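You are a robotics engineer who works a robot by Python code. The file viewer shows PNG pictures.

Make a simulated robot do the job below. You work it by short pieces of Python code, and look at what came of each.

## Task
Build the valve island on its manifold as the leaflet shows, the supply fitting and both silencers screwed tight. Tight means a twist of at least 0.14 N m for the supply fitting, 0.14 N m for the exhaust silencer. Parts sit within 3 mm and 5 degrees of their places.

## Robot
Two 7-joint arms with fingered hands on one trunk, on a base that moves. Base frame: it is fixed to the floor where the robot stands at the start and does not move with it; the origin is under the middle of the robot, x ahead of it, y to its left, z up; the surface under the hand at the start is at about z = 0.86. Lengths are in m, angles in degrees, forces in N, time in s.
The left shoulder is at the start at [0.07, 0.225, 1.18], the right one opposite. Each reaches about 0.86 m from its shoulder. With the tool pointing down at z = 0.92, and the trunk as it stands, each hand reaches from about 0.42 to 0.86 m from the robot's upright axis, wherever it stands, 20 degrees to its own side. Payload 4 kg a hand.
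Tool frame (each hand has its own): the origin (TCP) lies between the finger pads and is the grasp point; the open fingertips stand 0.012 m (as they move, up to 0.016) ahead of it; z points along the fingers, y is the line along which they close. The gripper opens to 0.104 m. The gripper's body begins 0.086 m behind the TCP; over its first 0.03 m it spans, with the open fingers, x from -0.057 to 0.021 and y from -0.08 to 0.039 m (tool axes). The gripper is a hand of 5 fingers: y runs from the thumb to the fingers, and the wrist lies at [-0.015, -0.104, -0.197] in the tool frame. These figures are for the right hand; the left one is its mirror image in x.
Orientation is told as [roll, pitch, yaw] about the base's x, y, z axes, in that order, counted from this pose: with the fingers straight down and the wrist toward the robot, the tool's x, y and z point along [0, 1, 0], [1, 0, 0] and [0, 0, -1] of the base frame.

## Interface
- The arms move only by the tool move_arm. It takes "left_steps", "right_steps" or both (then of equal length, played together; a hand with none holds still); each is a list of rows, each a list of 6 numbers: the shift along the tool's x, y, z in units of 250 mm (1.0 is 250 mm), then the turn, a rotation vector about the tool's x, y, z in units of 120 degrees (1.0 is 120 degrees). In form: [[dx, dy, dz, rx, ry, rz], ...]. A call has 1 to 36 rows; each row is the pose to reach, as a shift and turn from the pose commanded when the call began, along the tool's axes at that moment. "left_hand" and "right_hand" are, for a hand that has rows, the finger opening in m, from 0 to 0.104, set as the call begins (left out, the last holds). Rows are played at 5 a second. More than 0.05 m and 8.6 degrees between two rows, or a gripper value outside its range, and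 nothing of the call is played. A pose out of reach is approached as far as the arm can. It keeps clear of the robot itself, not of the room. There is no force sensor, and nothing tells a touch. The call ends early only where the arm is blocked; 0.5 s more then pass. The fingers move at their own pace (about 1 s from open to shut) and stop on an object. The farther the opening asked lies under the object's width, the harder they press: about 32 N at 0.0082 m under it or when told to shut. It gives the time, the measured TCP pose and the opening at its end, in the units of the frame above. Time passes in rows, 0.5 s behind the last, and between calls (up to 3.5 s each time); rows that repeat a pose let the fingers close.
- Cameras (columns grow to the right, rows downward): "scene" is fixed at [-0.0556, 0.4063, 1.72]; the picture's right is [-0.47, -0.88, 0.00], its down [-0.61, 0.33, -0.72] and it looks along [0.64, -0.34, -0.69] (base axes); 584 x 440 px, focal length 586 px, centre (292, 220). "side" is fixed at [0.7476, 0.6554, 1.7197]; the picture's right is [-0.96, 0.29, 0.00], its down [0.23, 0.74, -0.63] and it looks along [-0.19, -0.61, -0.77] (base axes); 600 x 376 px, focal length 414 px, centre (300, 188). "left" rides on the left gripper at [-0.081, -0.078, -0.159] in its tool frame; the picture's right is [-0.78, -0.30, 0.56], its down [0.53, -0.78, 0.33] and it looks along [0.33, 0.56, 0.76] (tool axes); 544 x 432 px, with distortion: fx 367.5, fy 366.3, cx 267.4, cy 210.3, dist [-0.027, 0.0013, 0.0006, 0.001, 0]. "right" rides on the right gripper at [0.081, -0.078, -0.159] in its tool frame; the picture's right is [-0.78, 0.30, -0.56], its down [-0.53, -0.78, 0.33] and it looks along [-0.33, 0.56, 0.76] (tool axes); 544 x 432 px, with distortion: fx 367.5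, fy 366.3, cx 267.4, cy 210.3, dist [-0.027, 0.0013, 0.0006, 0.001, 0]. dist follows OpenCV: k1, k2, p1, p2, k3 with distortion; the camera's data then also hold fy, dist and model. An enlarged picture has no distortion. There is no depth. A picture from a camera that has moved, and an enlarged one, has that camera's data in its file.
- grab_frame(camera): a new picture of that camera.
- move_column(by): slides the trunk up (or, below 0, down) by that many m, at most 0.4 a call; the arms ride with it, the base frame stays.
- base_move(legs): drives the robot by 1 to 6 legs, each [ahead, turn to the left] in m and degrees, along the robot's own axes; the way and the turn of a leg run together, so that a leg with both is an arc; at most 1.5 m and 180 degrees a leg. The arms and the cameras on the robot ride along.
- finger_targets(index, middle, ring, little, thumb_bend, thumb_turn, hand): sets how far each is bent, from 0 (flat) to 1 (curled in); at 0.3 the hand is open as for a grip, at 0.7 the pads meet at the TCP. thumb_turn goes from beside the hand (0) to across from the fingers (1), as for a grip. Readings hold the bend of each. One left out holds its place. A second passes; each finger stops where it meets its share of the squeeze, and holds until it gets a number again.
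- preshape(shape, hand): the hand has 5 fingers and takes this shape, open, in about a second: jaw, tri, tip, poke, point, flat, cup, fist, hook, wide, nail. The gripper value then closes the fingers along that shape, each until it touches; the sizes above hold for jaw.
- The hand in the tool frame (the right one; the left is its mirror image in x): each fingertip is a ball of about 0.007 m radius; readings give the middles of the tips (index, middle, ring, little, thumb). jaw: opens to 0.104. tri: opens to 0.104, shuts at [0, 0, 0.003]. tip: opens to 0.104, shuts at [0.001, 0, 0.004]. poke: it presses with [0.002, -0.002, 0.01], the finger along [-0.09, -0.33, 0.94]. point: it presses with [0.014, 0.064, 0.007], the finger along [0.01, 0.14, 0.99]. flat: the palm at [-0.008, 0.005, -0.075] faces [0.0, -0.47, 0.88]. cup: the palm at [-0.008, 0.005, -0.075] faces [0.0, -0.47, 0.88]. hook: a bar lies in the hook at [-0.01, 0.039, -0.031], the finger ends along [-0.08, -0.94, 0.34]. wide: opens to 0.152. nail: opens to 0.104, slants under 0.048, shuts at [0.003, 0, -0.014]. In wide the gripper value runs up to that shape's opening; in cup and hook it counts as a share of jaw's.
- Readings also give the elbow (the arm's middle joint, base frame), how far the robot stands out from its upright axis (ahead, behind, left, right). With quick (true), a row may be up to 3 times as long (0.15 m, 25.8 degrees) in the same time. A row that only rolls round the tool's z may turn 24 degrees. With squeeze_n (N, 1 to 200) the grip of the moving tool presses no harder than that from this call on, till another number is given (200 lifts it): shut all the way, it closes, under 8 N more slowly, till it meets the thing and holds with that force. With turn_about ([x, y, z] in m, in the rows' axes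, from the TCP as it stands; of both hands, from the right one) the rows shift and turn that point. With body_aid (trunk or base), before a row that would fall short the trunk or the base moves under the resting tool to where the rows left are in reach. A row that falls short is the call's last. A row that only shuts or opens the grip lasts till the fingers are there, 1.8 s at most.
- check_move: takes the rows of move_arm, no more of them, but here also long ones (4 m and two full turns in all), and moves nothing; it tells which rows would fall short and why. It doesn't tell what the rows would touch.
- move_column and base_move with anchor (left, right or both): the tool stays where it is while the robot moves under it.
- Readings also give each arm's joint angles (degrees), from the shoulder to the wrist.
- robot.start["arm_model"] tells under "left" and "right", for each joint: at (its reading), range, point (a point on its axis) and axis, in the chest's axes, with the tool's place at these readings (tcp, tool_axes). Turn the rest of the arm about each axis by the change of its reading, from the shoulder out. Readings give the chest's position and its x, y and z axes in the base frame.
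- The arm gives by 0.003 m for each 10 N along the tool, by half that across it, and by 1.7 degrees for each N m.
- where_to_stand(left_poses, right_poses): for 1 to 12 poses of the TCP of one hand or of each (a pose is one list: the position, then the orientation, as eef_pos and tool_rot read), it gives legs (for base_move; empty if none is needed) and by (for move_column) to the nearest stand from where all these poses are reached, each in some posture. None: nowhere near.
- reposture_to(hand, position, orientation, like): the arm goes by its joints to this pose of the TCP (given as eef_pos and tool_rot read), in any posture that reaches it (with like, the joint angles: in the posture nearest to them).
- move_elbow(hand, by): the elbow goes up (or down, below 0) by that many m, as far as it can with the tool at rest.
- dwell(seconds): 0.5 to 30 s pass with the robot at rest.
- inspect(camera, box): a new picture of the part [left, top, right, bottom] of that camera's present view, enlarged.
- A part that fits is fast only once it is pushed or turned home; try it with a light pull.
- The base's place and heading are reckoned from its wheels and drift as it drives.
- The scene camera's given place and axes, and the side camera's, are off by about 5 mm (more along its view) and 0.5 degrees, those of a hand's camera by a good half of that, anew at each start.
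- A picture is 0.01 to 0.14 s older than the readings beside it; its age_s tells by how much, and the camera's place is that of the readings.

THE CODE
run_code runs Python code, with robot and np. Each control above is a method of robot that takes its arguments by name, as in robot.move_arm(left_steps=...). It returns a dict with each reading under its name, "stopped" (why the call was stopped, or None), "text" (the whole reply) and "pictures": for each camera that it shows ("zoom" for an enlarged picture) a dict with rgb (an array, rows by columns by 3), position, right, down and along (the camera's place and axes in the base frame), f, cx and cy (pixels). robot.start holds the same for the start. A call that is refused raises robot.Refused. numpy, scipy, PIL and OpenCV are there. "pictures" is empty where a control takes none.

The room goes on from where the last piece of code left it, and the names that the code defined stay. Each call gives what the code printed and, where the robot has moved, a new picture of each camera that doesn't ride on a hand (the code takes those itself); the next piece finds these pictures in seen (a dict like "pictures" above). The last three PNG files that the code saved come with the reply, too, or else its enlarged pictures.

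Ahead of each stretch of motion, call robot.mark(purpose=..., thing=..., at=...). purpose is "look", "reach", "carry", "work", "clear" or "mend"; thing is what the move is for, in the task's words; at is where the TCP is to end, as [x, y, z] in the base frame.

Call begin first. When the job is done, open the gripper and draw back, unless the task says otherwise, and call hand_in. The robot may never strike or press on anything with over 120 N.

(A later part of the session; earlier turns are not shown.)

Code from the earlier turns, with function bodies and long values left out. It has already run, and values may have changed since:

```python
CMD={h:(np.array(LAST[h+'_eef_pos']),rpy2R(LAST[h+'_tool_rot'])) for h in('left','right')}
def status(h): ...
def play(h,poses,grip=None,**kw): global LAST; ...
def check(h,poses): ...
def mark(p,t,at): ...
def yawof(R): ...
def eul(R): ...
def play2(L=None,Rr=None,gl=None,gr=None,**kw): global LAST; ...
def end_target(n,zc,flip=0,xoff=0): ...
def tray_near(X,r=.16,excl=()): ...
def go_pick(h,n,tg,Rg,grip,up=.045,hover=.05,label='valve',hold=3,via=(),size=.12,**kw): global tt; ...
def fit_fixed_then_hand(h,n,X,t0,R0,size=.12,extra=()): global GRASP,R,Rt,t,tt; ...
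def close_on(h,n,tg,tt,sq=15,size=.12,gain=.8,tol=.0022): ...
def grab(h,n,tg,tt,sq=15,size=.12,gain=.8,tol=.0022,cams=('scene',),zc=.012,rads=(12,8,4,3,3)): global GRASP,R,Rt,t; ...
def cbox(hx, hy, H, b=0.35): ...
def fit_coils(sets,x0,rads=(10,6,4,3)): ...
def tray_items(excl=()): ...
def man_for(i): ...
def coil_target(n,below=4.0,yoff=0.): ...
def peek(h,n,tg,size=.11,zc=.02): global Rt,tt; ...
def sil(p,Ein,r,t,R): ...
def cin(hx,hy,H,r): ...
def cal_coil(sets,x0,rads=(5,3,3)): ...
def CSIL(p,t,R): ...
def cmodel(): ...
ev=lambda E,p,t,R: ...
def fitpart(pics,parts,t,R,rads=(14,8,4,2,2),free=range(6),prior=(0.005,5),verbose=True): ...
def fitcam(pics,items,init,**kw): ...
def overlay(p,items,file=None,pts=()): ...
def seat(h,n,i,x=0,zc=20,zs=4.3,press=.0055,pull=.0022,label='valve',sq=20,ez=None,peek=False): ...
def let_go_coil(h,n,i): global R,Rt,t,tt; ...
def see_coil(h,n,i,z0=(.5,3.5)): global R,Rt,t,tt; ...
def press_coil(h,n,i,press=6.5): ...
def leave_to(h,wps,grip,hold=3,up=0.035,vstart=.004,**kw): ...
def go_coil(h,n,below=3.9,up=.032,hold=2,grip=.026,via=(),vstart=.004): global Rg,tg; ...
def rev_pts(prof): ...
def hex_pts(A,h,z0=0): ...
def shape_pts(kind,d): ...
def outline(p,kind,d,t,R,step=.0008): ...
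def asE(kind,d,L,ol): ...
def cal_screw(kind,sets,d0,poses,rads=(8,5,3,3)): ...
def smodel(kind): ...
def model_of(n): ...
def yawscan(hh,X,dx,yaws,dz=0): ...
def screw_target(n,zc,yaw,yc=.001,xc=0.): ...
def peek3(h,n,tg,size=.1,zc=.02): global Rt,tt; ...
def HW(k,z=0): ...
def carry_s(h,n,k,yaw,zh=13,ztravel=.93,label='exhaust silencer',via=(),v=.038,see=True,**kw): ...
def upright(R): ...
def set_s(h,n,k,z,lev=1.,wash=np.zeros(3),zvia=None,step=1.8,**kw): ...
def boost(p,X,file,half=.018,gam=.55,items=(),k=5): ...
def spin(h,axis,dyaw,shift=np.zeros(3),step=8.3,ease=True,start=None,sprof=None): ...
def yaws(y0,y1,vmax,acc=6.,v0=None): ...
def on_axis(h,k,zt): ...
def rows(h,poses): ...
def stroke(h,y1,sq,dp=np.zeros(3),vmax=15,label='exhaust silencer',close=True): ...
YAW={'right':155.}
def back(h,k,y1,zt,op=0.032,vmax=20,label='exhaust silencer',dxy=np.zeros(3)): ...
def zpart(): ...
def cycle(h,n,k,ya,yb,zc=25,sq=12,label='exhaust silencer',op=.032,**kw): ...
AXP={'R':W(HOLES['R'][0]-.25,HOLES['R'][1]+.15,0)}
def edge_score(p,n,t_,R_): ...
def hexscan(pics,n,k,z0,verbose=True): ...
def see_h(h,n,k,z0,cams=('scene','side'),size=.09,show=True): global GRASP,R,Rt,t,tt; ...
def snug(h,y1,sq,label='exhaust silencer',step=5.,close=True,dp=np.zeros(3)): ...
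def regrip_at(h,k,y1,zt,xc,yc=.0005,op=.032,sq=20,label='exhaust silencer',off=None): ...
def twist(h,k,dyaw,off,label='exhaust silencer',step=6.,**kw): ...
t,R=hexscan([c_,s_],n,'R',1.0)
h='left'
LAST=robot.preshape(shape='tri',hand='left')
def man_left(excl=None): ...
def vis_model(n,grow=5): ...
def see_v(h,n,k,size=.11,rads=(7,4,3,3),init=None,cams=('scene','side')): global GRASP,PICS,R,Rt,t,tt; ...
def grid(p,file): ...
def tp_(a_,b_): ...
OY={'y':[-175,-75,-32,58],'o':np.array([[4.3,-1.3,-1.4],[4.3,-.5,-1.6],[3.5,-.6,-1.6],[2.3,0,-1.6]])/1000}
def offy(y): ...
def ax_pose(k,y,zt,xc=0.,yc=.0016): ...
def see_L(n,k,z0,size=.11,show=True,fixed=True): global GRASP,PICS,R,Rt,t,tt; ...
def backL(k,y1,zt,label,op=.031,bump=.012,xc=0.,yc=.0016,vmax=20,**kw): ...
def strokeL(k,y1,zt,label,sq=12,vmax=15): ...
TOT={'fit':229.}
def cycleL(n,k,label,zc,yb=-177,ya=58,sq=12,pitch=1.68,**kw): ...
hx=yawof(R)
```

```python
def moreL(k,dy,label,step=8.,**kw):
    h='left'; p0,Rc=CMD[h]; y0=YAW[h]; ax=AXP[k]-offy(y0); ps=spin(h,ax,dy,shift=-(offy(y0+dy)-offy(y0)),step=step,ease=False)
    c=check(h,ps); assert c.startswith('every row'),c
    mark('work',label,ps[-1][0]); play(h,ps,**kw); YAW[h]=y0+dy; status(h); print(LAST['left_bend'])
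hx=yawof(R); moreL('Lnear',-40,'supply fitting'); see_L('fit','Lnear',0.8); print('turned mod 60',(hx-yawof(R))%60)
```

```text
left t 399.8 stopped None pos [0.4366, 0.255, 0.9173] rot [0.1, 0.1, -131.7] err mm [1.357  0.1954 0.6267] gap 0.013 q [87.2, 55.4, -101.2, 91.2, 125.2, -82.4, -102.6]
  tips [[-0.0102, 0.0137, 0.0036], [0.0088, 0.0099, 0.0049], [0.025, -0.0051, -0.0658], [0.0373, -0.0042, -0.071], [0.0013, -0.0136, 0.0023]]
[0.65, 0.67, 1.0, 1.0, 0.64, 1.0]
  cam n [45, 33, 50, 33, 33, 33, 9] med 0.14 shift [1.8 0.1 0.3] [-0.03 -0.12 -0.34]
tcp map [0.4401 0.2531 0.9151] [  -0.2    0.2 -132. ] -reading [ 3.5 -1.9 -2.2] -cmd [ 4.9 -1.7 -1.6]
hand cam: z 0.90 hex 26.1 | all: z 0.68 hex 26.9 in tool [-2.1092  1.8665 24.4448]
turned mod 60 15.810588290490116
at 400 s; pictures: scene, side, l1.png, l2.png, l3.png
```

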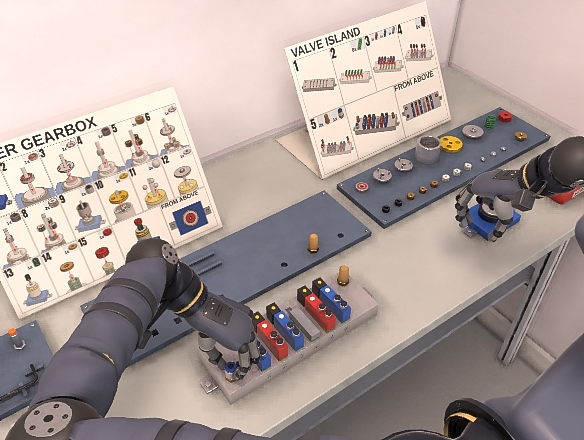

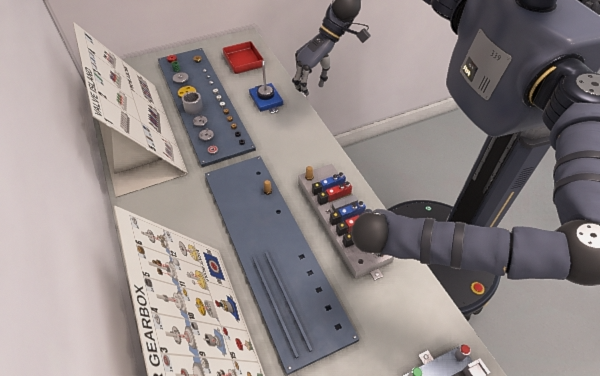

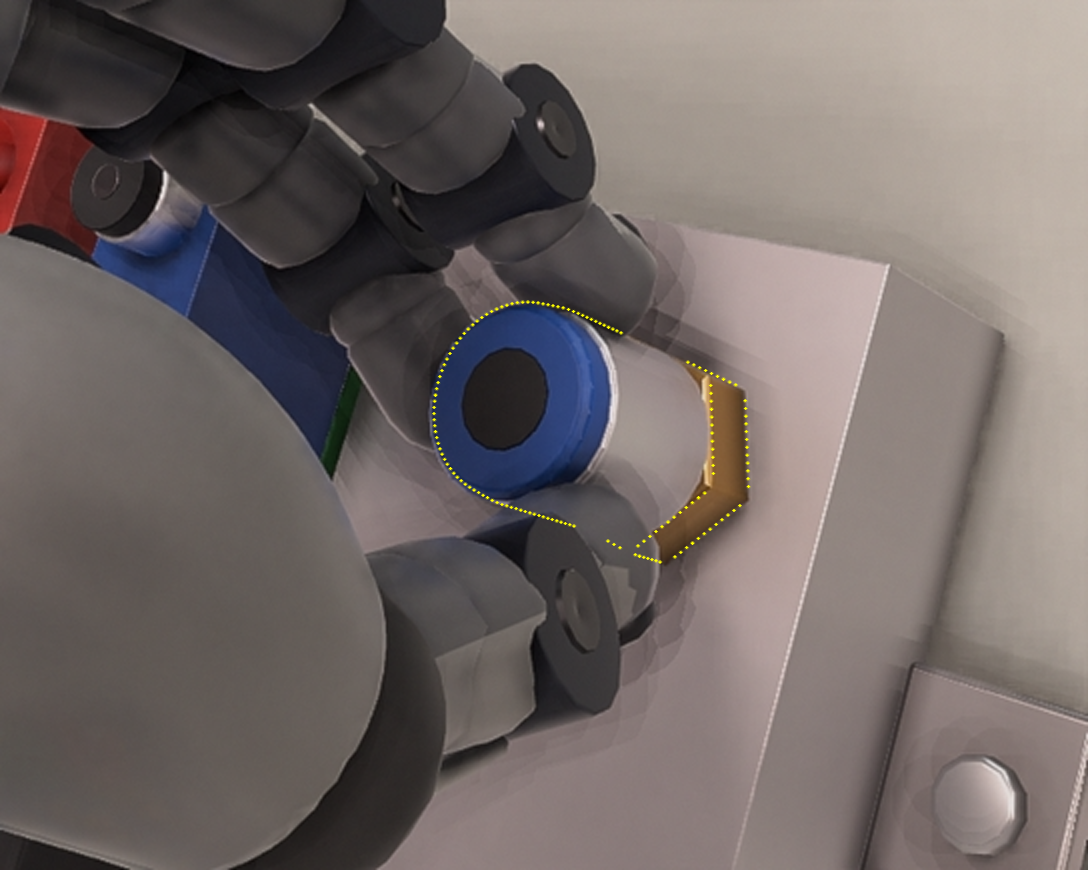

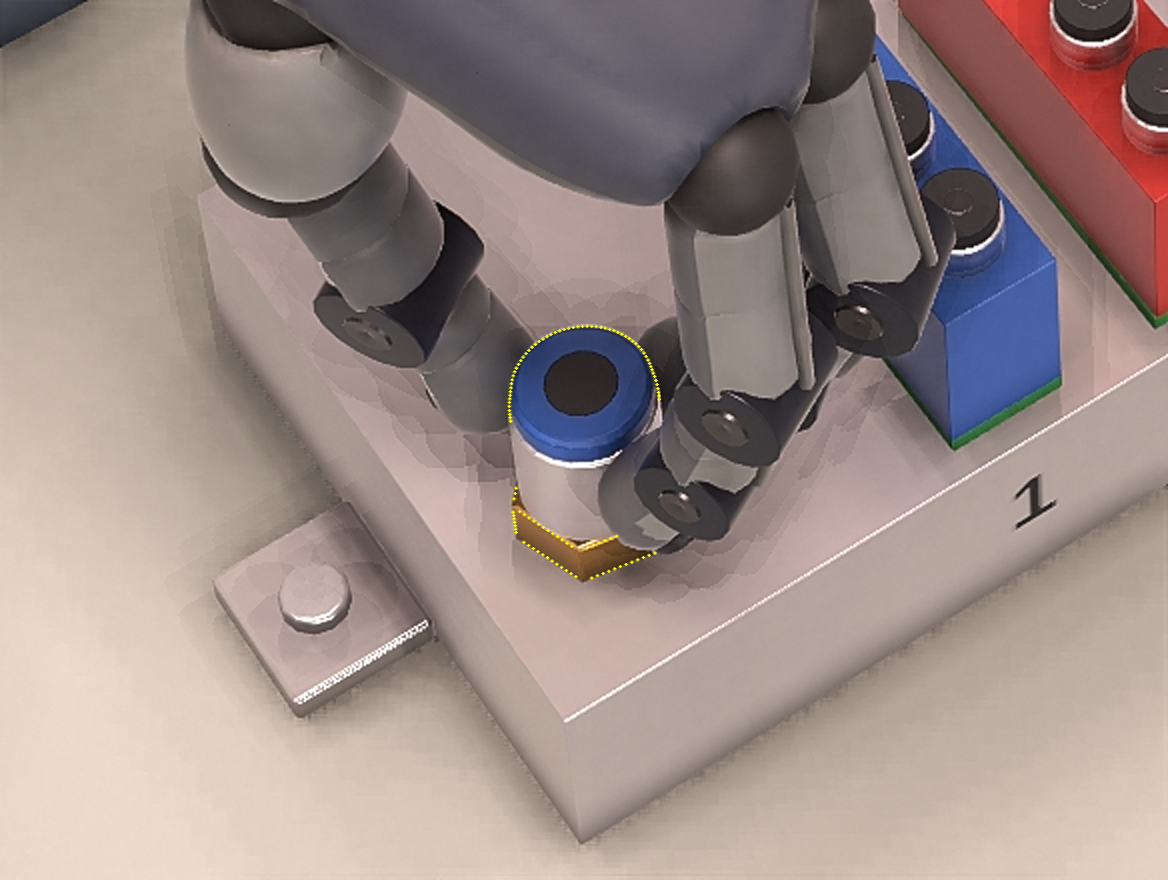

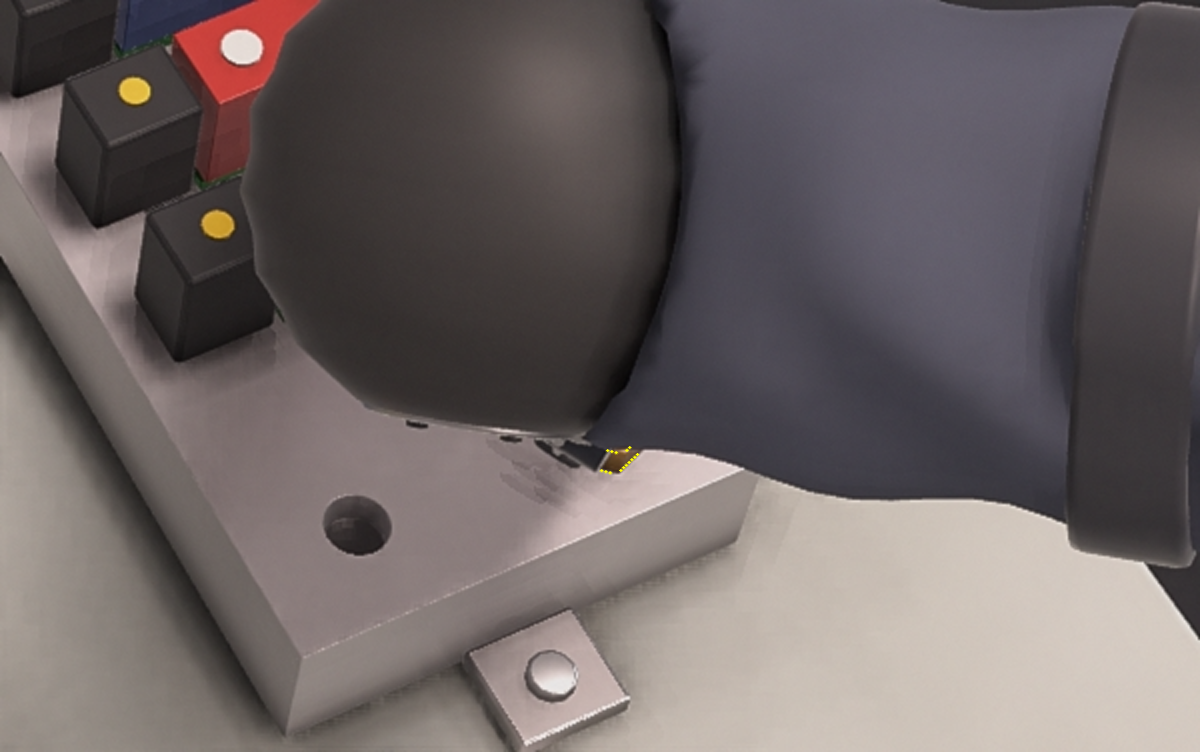

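```python
hx=yawof(R); moreL('Lnear',-45,'supply fitting'); see_L('fit','Lnear',0.7); print('turned mod 60',(hx-yawof(R))%60)
```

```text
left t 401.4 stopped None pos [0.4369, 0.2513, 0.9166] rot [0.1, 0.0, -176.5] err mm [ 0.6998 -2.3133 -0.0733] gap 0.0129 q [86.6, 43.7, -100.2, 87.1, 115.2, -102.9, -132.9]
  tips [[-0.0106, 0.0137, 0.0046], [0.0086, 0.0081, 0.0019], [0.025, -0.0051, -0.0658], [0.0373, -0.0042, -0.071], [0.0011, -0.0124, 0.001]]
[0.64, 0.7, 1.0, 1.0, 0.64, 1.0]
  cam n [32, 30, 48, 30, 30, 30] med 0.12 shift [ 0.3 -0.5  1. ] [-0.04 -0.16 -0.27]
tcp map [0.4395 0.2488 0.9153] [  -0.2   -0.1 -176.8] -reading [ 2.6 -2.5 -1.3] -cmd [ 3.3 -4.8 -1.4]
hand cam: z 1.16 hex 30.9 | all: z 1.12 hex 31.1 in tool [-4.4761  1.8886 24.142 ]
turned mod 60 55.766662591651965
at 401 s; pictures: scene, side, l1.png, l2.png, l3.png
```

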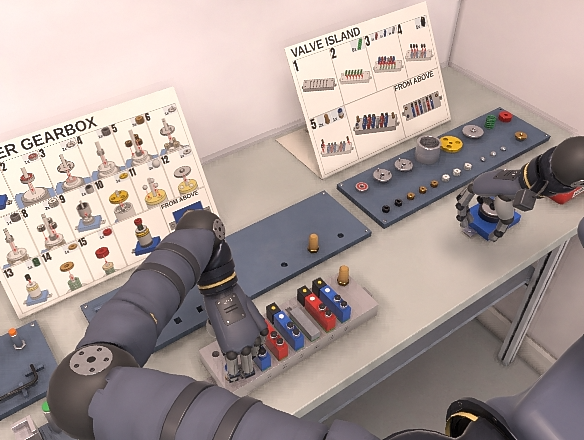

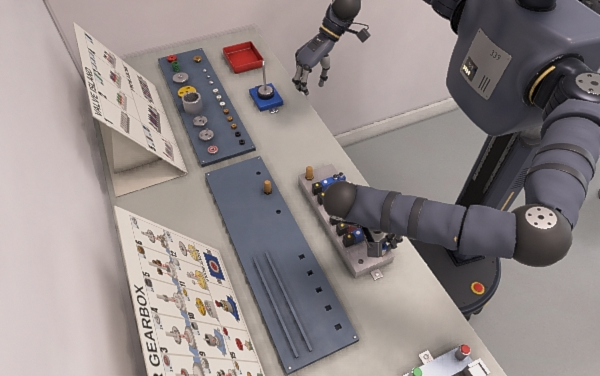

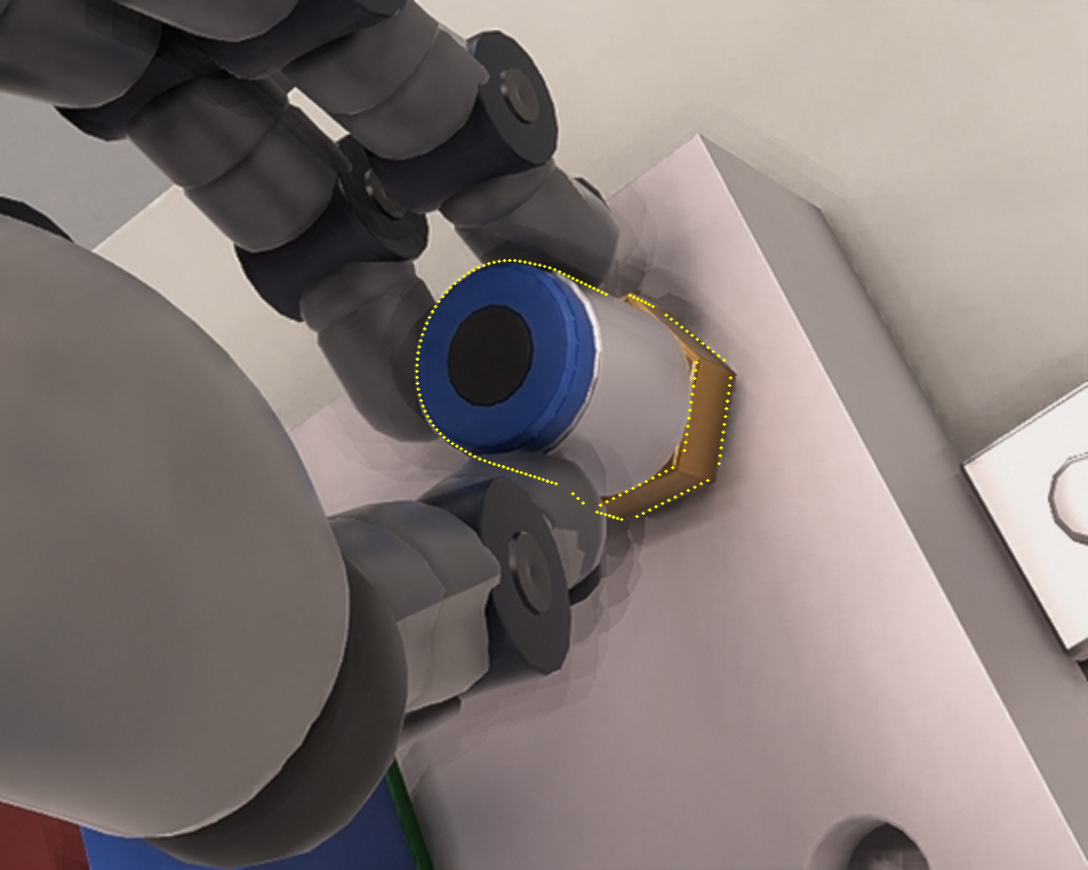

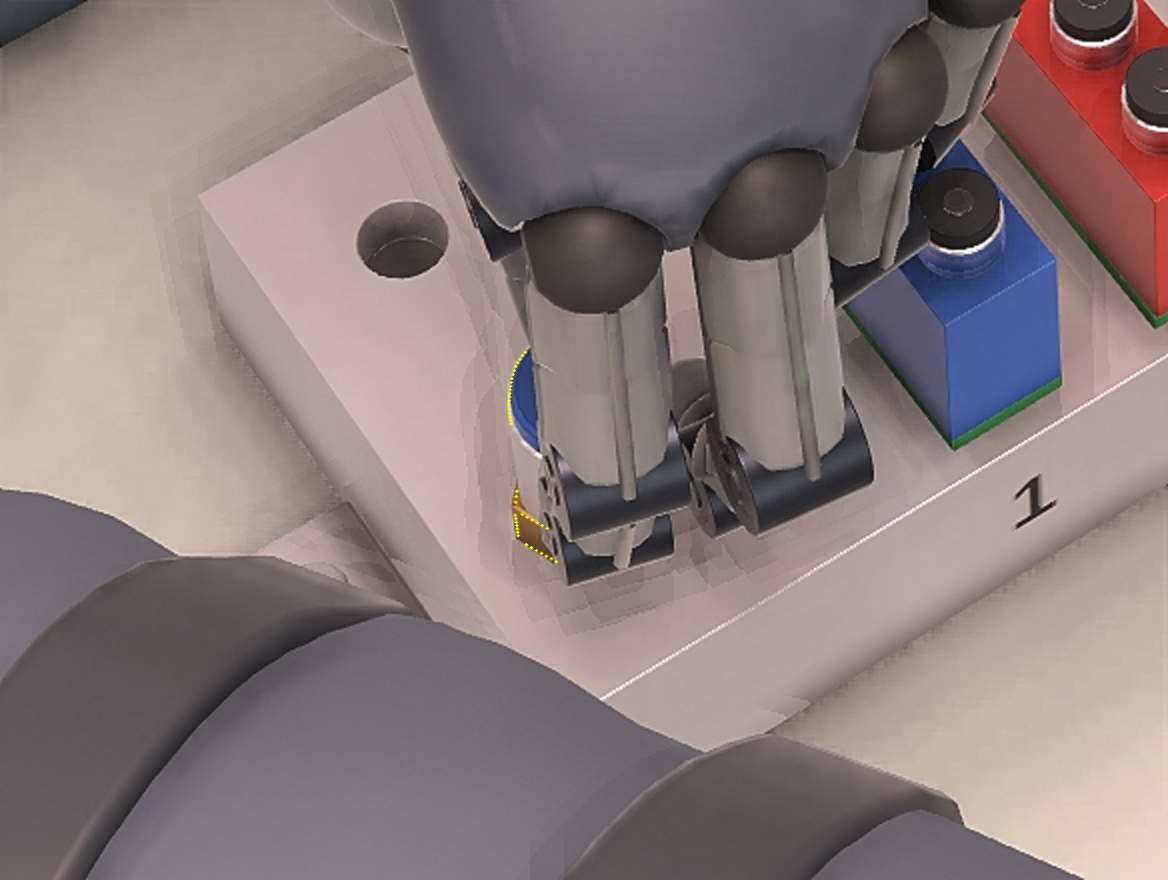

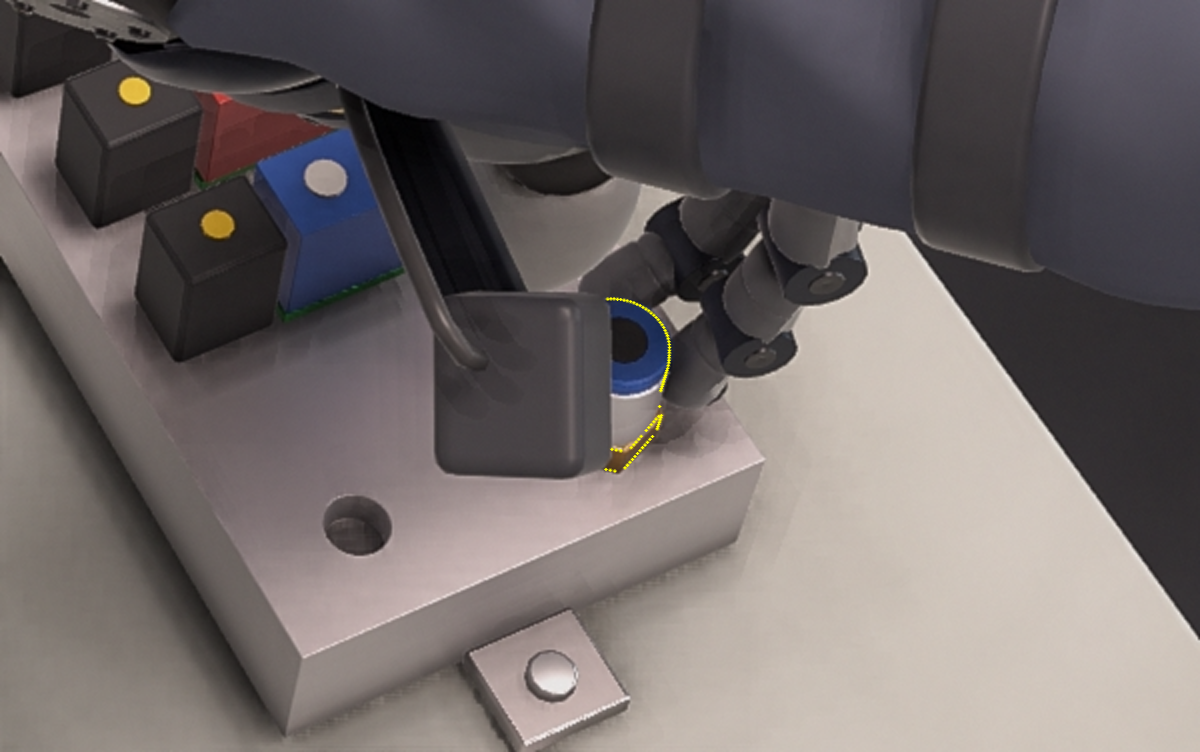

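```python
TOT['fit']=1070
backL('Lnear',18,18.5,'supply fitting',xc=-.0036,yc=.0012,squeeze_n=28); status(h); see_L('fit','Lnear',0.8)
```

```text
left t 405.8 stopped None pos [0.4317, 0.2567, 0.9138] rot [-0.1, 0.0, 18.2] err mm [-0.1709 -0.1826 -0.5889] gap 0.0327 q [79.1, 66.3, -98.1, 134.6, 36.5, -81.3, 94.5]
  tips [[-0.0086, 0.0233, 0.0041], [0.009, 0.0227, 0.0036], [0.0254, -0.0074, -0.0559], [0.0358, -0.0085, -0.0623], [0.0002, -0.0228, 0.0032]]
  cam n [27, 26, 27, 27, 27, 22, 49, 22, 22, 22, 28, 21, 28, 28, 28] med 0.15 shift [0.6 2.1 0.1] [0.01 0.05 0.05]
tcp map [0.4346 0.2566 0.9118] [ 0.3  0.2 18.2] -reading [ 2.9 -0.1 -2. ] -cmd [ 2.7 -0.3 -2.6]
hand cam: z 0.74 hex 25.3 | all: z 0.77 hex 27.3 in tool [-4.1571  1.5672 21.0426]
at 406 s; pictures: scene, side, l1.png, l2.png, l3.png
```

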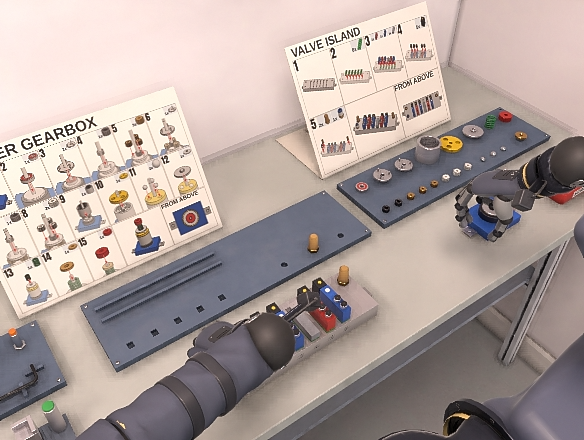

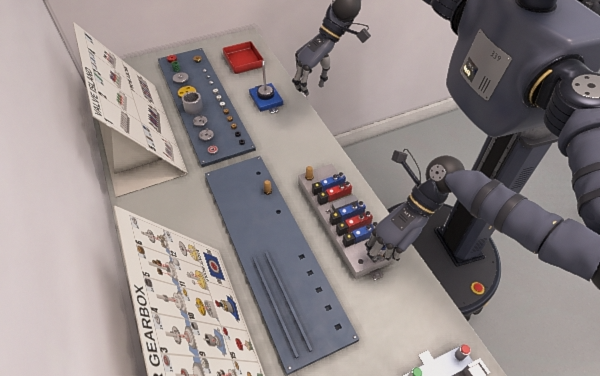

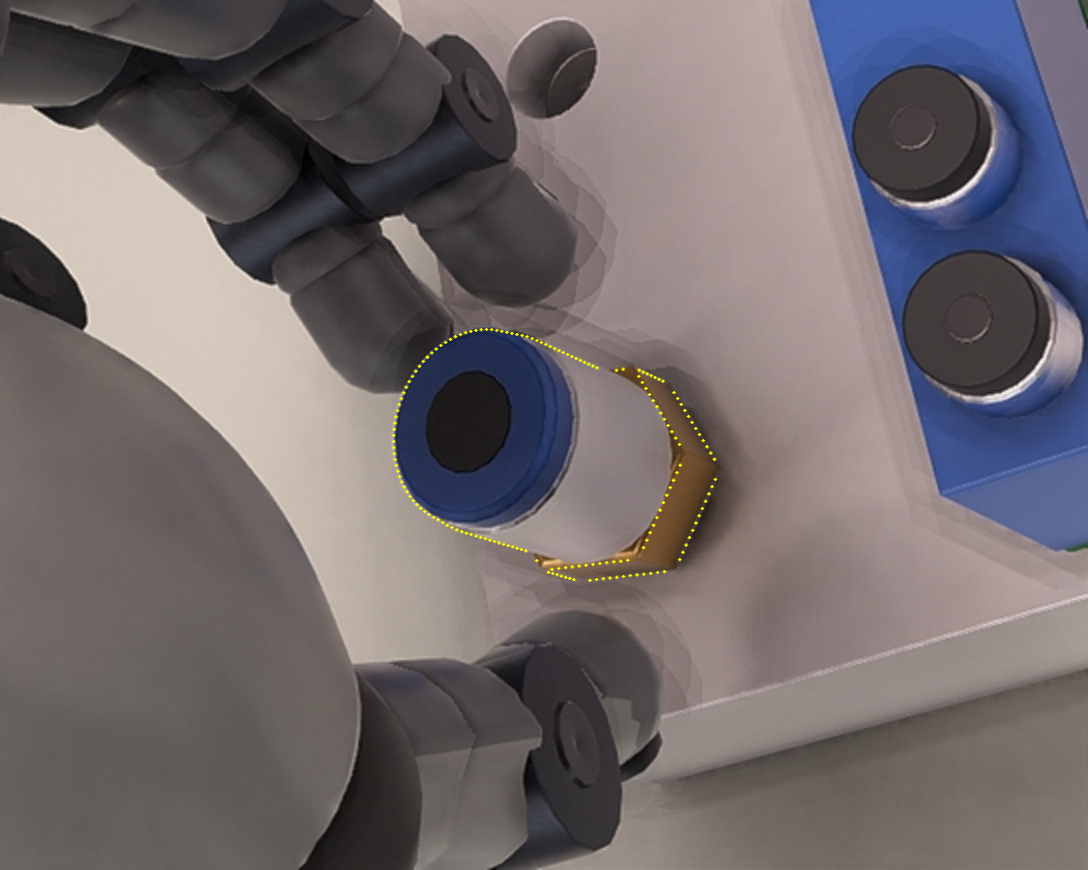

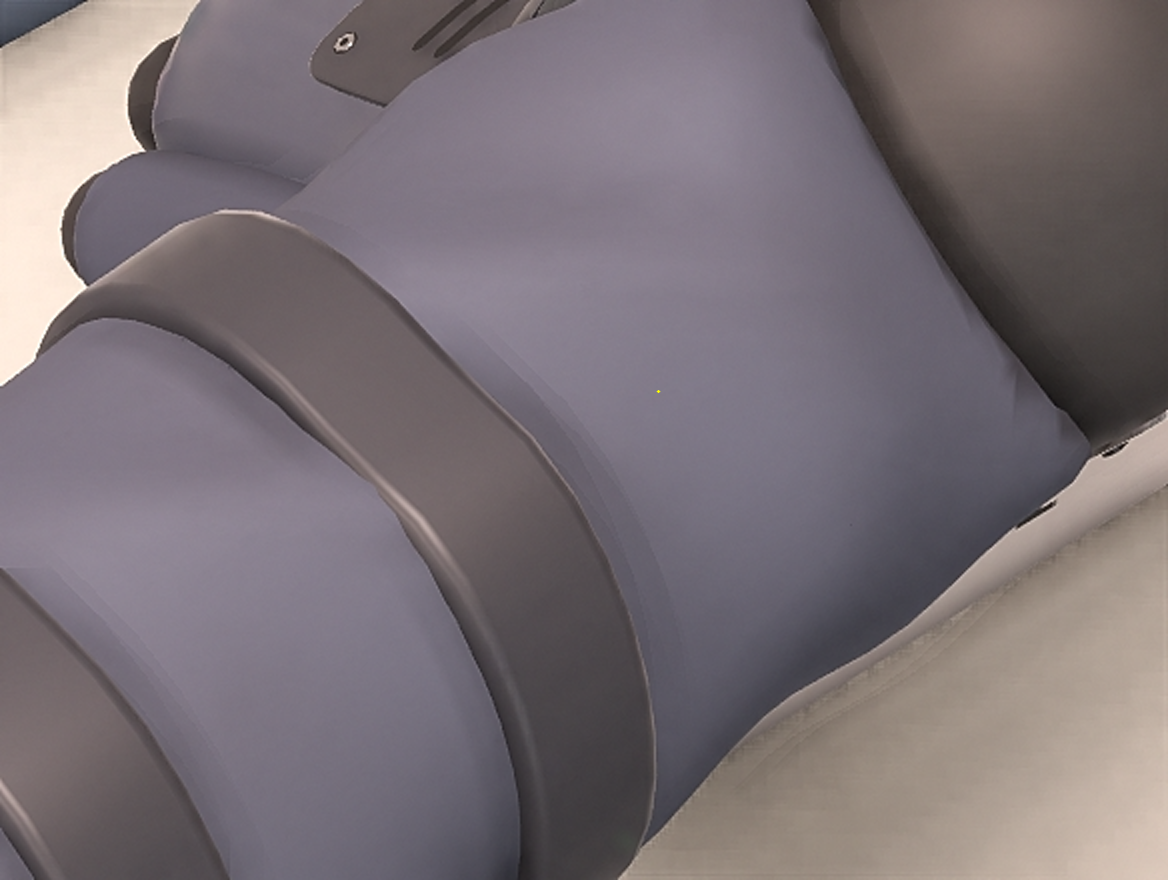

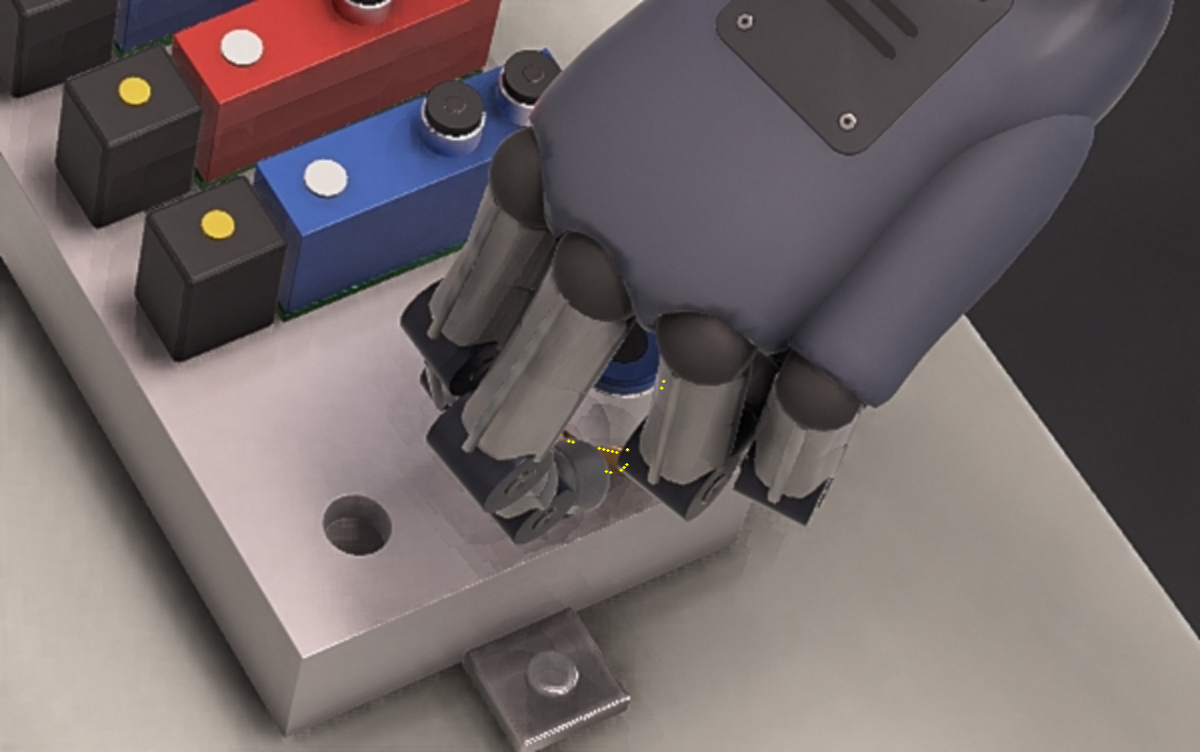

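```python
mark('work','supply fitting',CMD[h][0])
LAST=robot.finger_targets(index=0.85,thumb_bend=0.85,hand='left'); status(h); print(LAST['left_bend']); see_L('fit','Lnear',0.8)
```

```text
left t 407.1 stopped None pos [0.4283, 0.2566, 0.9126] rot [0.0, 0.2, 18.1] err mm [-3.5709 -0.2826 -1.7889] gap 0.0132 q [78.8, 66.4, -98.4, 135.1, 36.2, -81.3, 94.7]
  tips [[-0.0075, 0.0196, 0.0025], [0.009, 0.0227, 0.0036], [0.0254, -0.0074, -0.0559], [0.0358, -0.0085, -0.0623], [-0.0002, -0.0068, 0.0012]]
[0.6, 0.58, 0.95, 0.96, 0.67, 1.0]
  cam n [31, 30, 31, 31, 31, 15, 55, 15, 15, 15, 30, 19, 30, 30, 30] med 0.12 shift [-1.4  0.7 -0.5] [ 0.    0.02 -0.09]
tcp map [0.4295 0.2558 0.9101] [ 0.4  0.4 18. ] -reading [ 1.2 -0.8 -2.5] -cmd [-2.4 -1.1 -4.3]
hand cam: z 1.05 hex 27.8 | all: z 1.04 hex 27.7 in tool [-4.9706  6.8011 18.9432]
at 407 s; pictures: scene, side, l1.png, l2.png, l3.png
```

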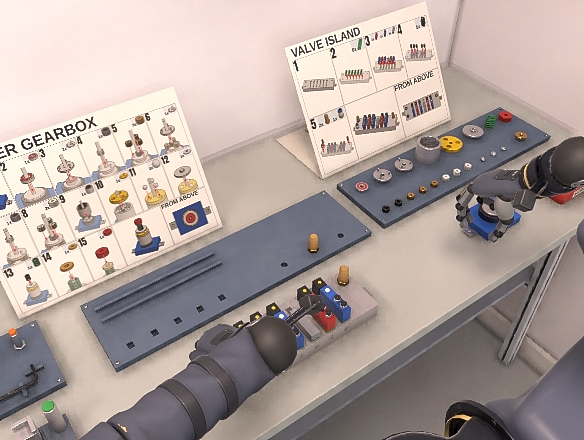

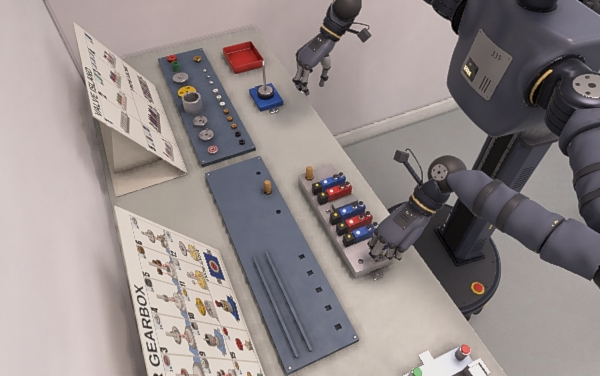

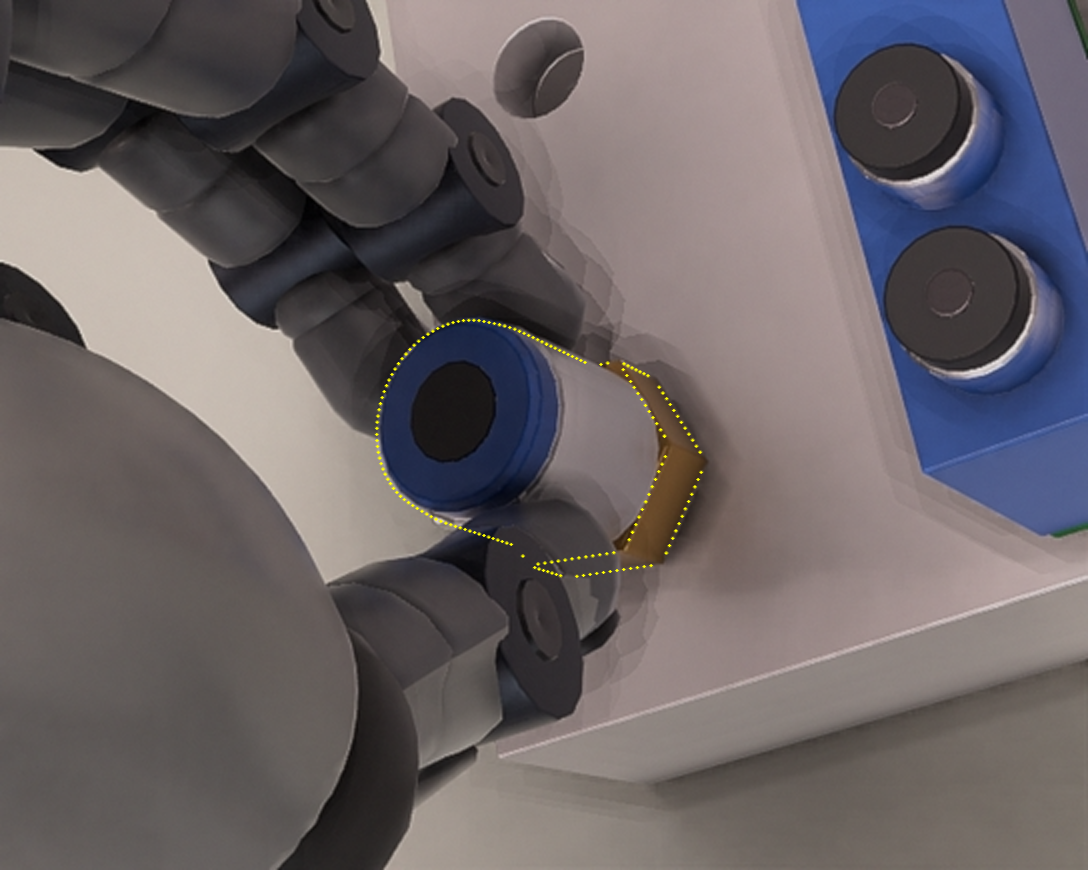

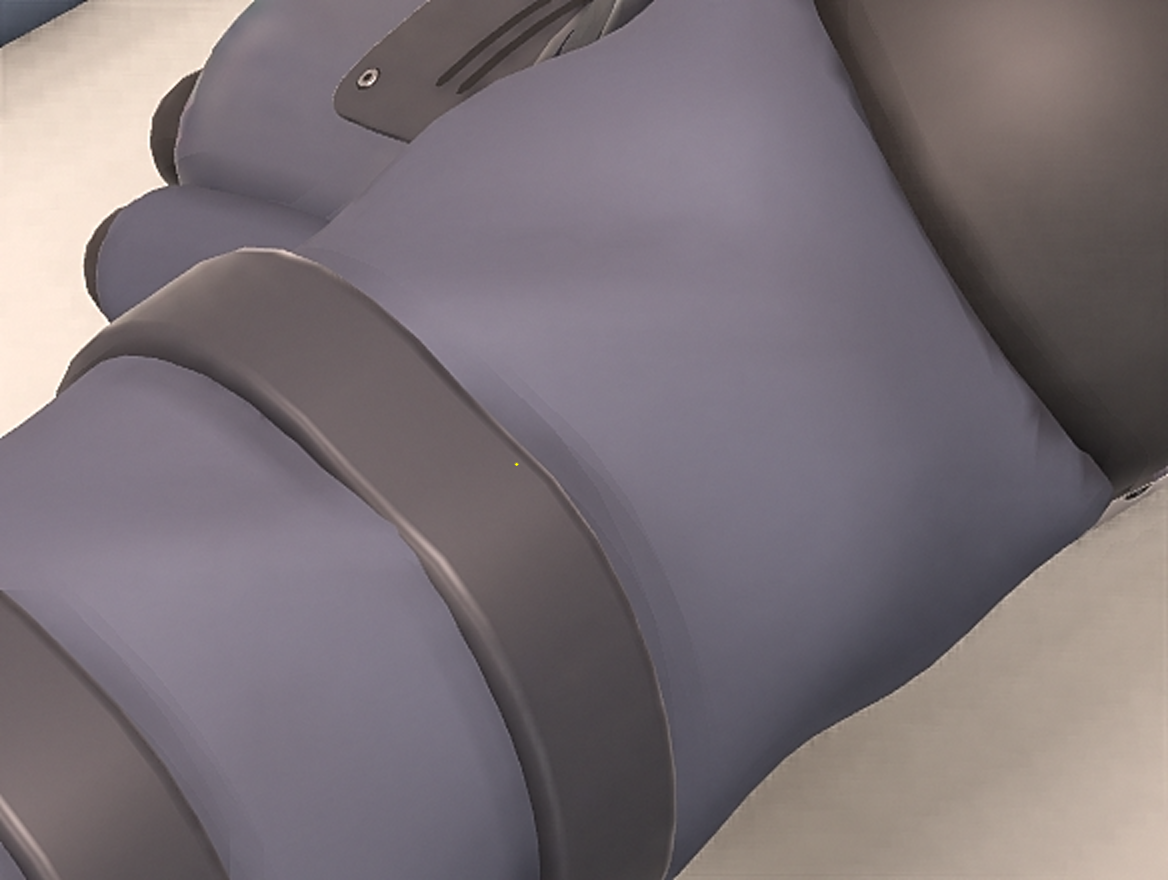

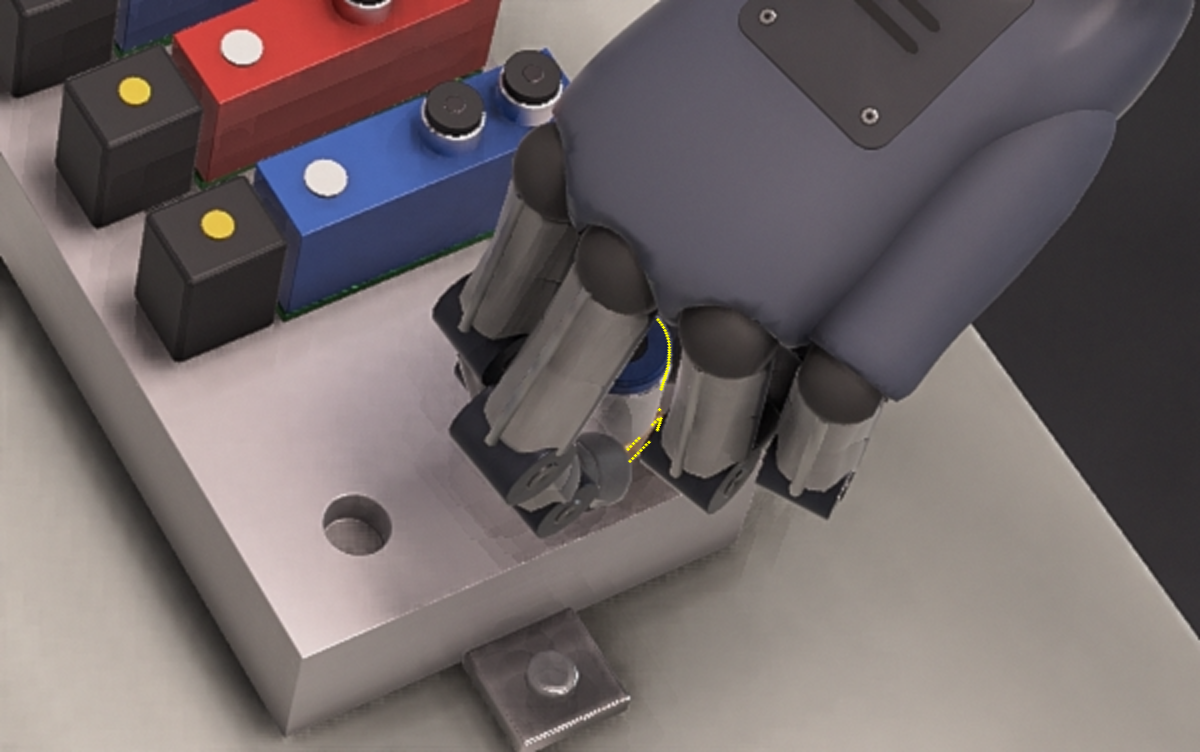

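```python
def finishL(k,dy,take,label,step=6.5):
    h='left'; p0,Rc=CMD[h]; y0=YAW[h]; p1=p0+Rc@np.array(take); ax=AXP[k]-offy(y0)
    ps=[((p0+p1)/2,Rc),(p1,Rc)]+spin(h,ax,dy,shift=-(offy(y0+dy)-offy(y0))*[1,1,0],step=step,ease=False,start=(p1,Rc))
    c=check(h,ps); assert c.startswith('every row'),c
    mark('work',label,ps[-1][0]); play(h,ps); YAW[h]=y0+dy; status(h); print(LAST['left_bend'])
finishL('Lnear',-52,[0,-.005,.001],'supply fitting'); see_L('fit','Lnear',0.8)
```

```text
left t 409.5 stopped None pos [0.4267, 0.2596, 0.9101] rot [-0.4, 0.3, -34.0] err mm [-4.0615 -0.6765 -3.2889] gap 0.0085 q [81.7, 79.0, -100.0, 126.5, 64.5, -41.4, 22.4]
  tips [[-0.0088, 0.0203, 0.0028], [0.0092, 0.0244, 0.0041], [0.0254, -0.0074, -0.0559], [0.0358, -0.0085, -0.0623], [-0.0045, -0.0027, -0.0012]]
[0.61, 0.57, 0.95, 0.96, 0.67, 1.0]
  cam n [26, 39, 26, 26, 26, 32, 64] med 0.21 shift [0.1 0.2 0.3] [ 0.13 -0.02 -0.13]
tcp map [0.429  0.2585 0.9082] [ -0.2   0.7 -34.1] -reading [ 2.3 -1.1 -1.9] -cmd [-1.8 -1.8 -5.2]
hand cam: z 0.98 hex 27.2 | all: z 0.99 hex 27.2 in tool [ 0.4109 10.0562 17.1004]
at 409 s; pictures: scene, side, l1.png, l2.png, l3.png
```

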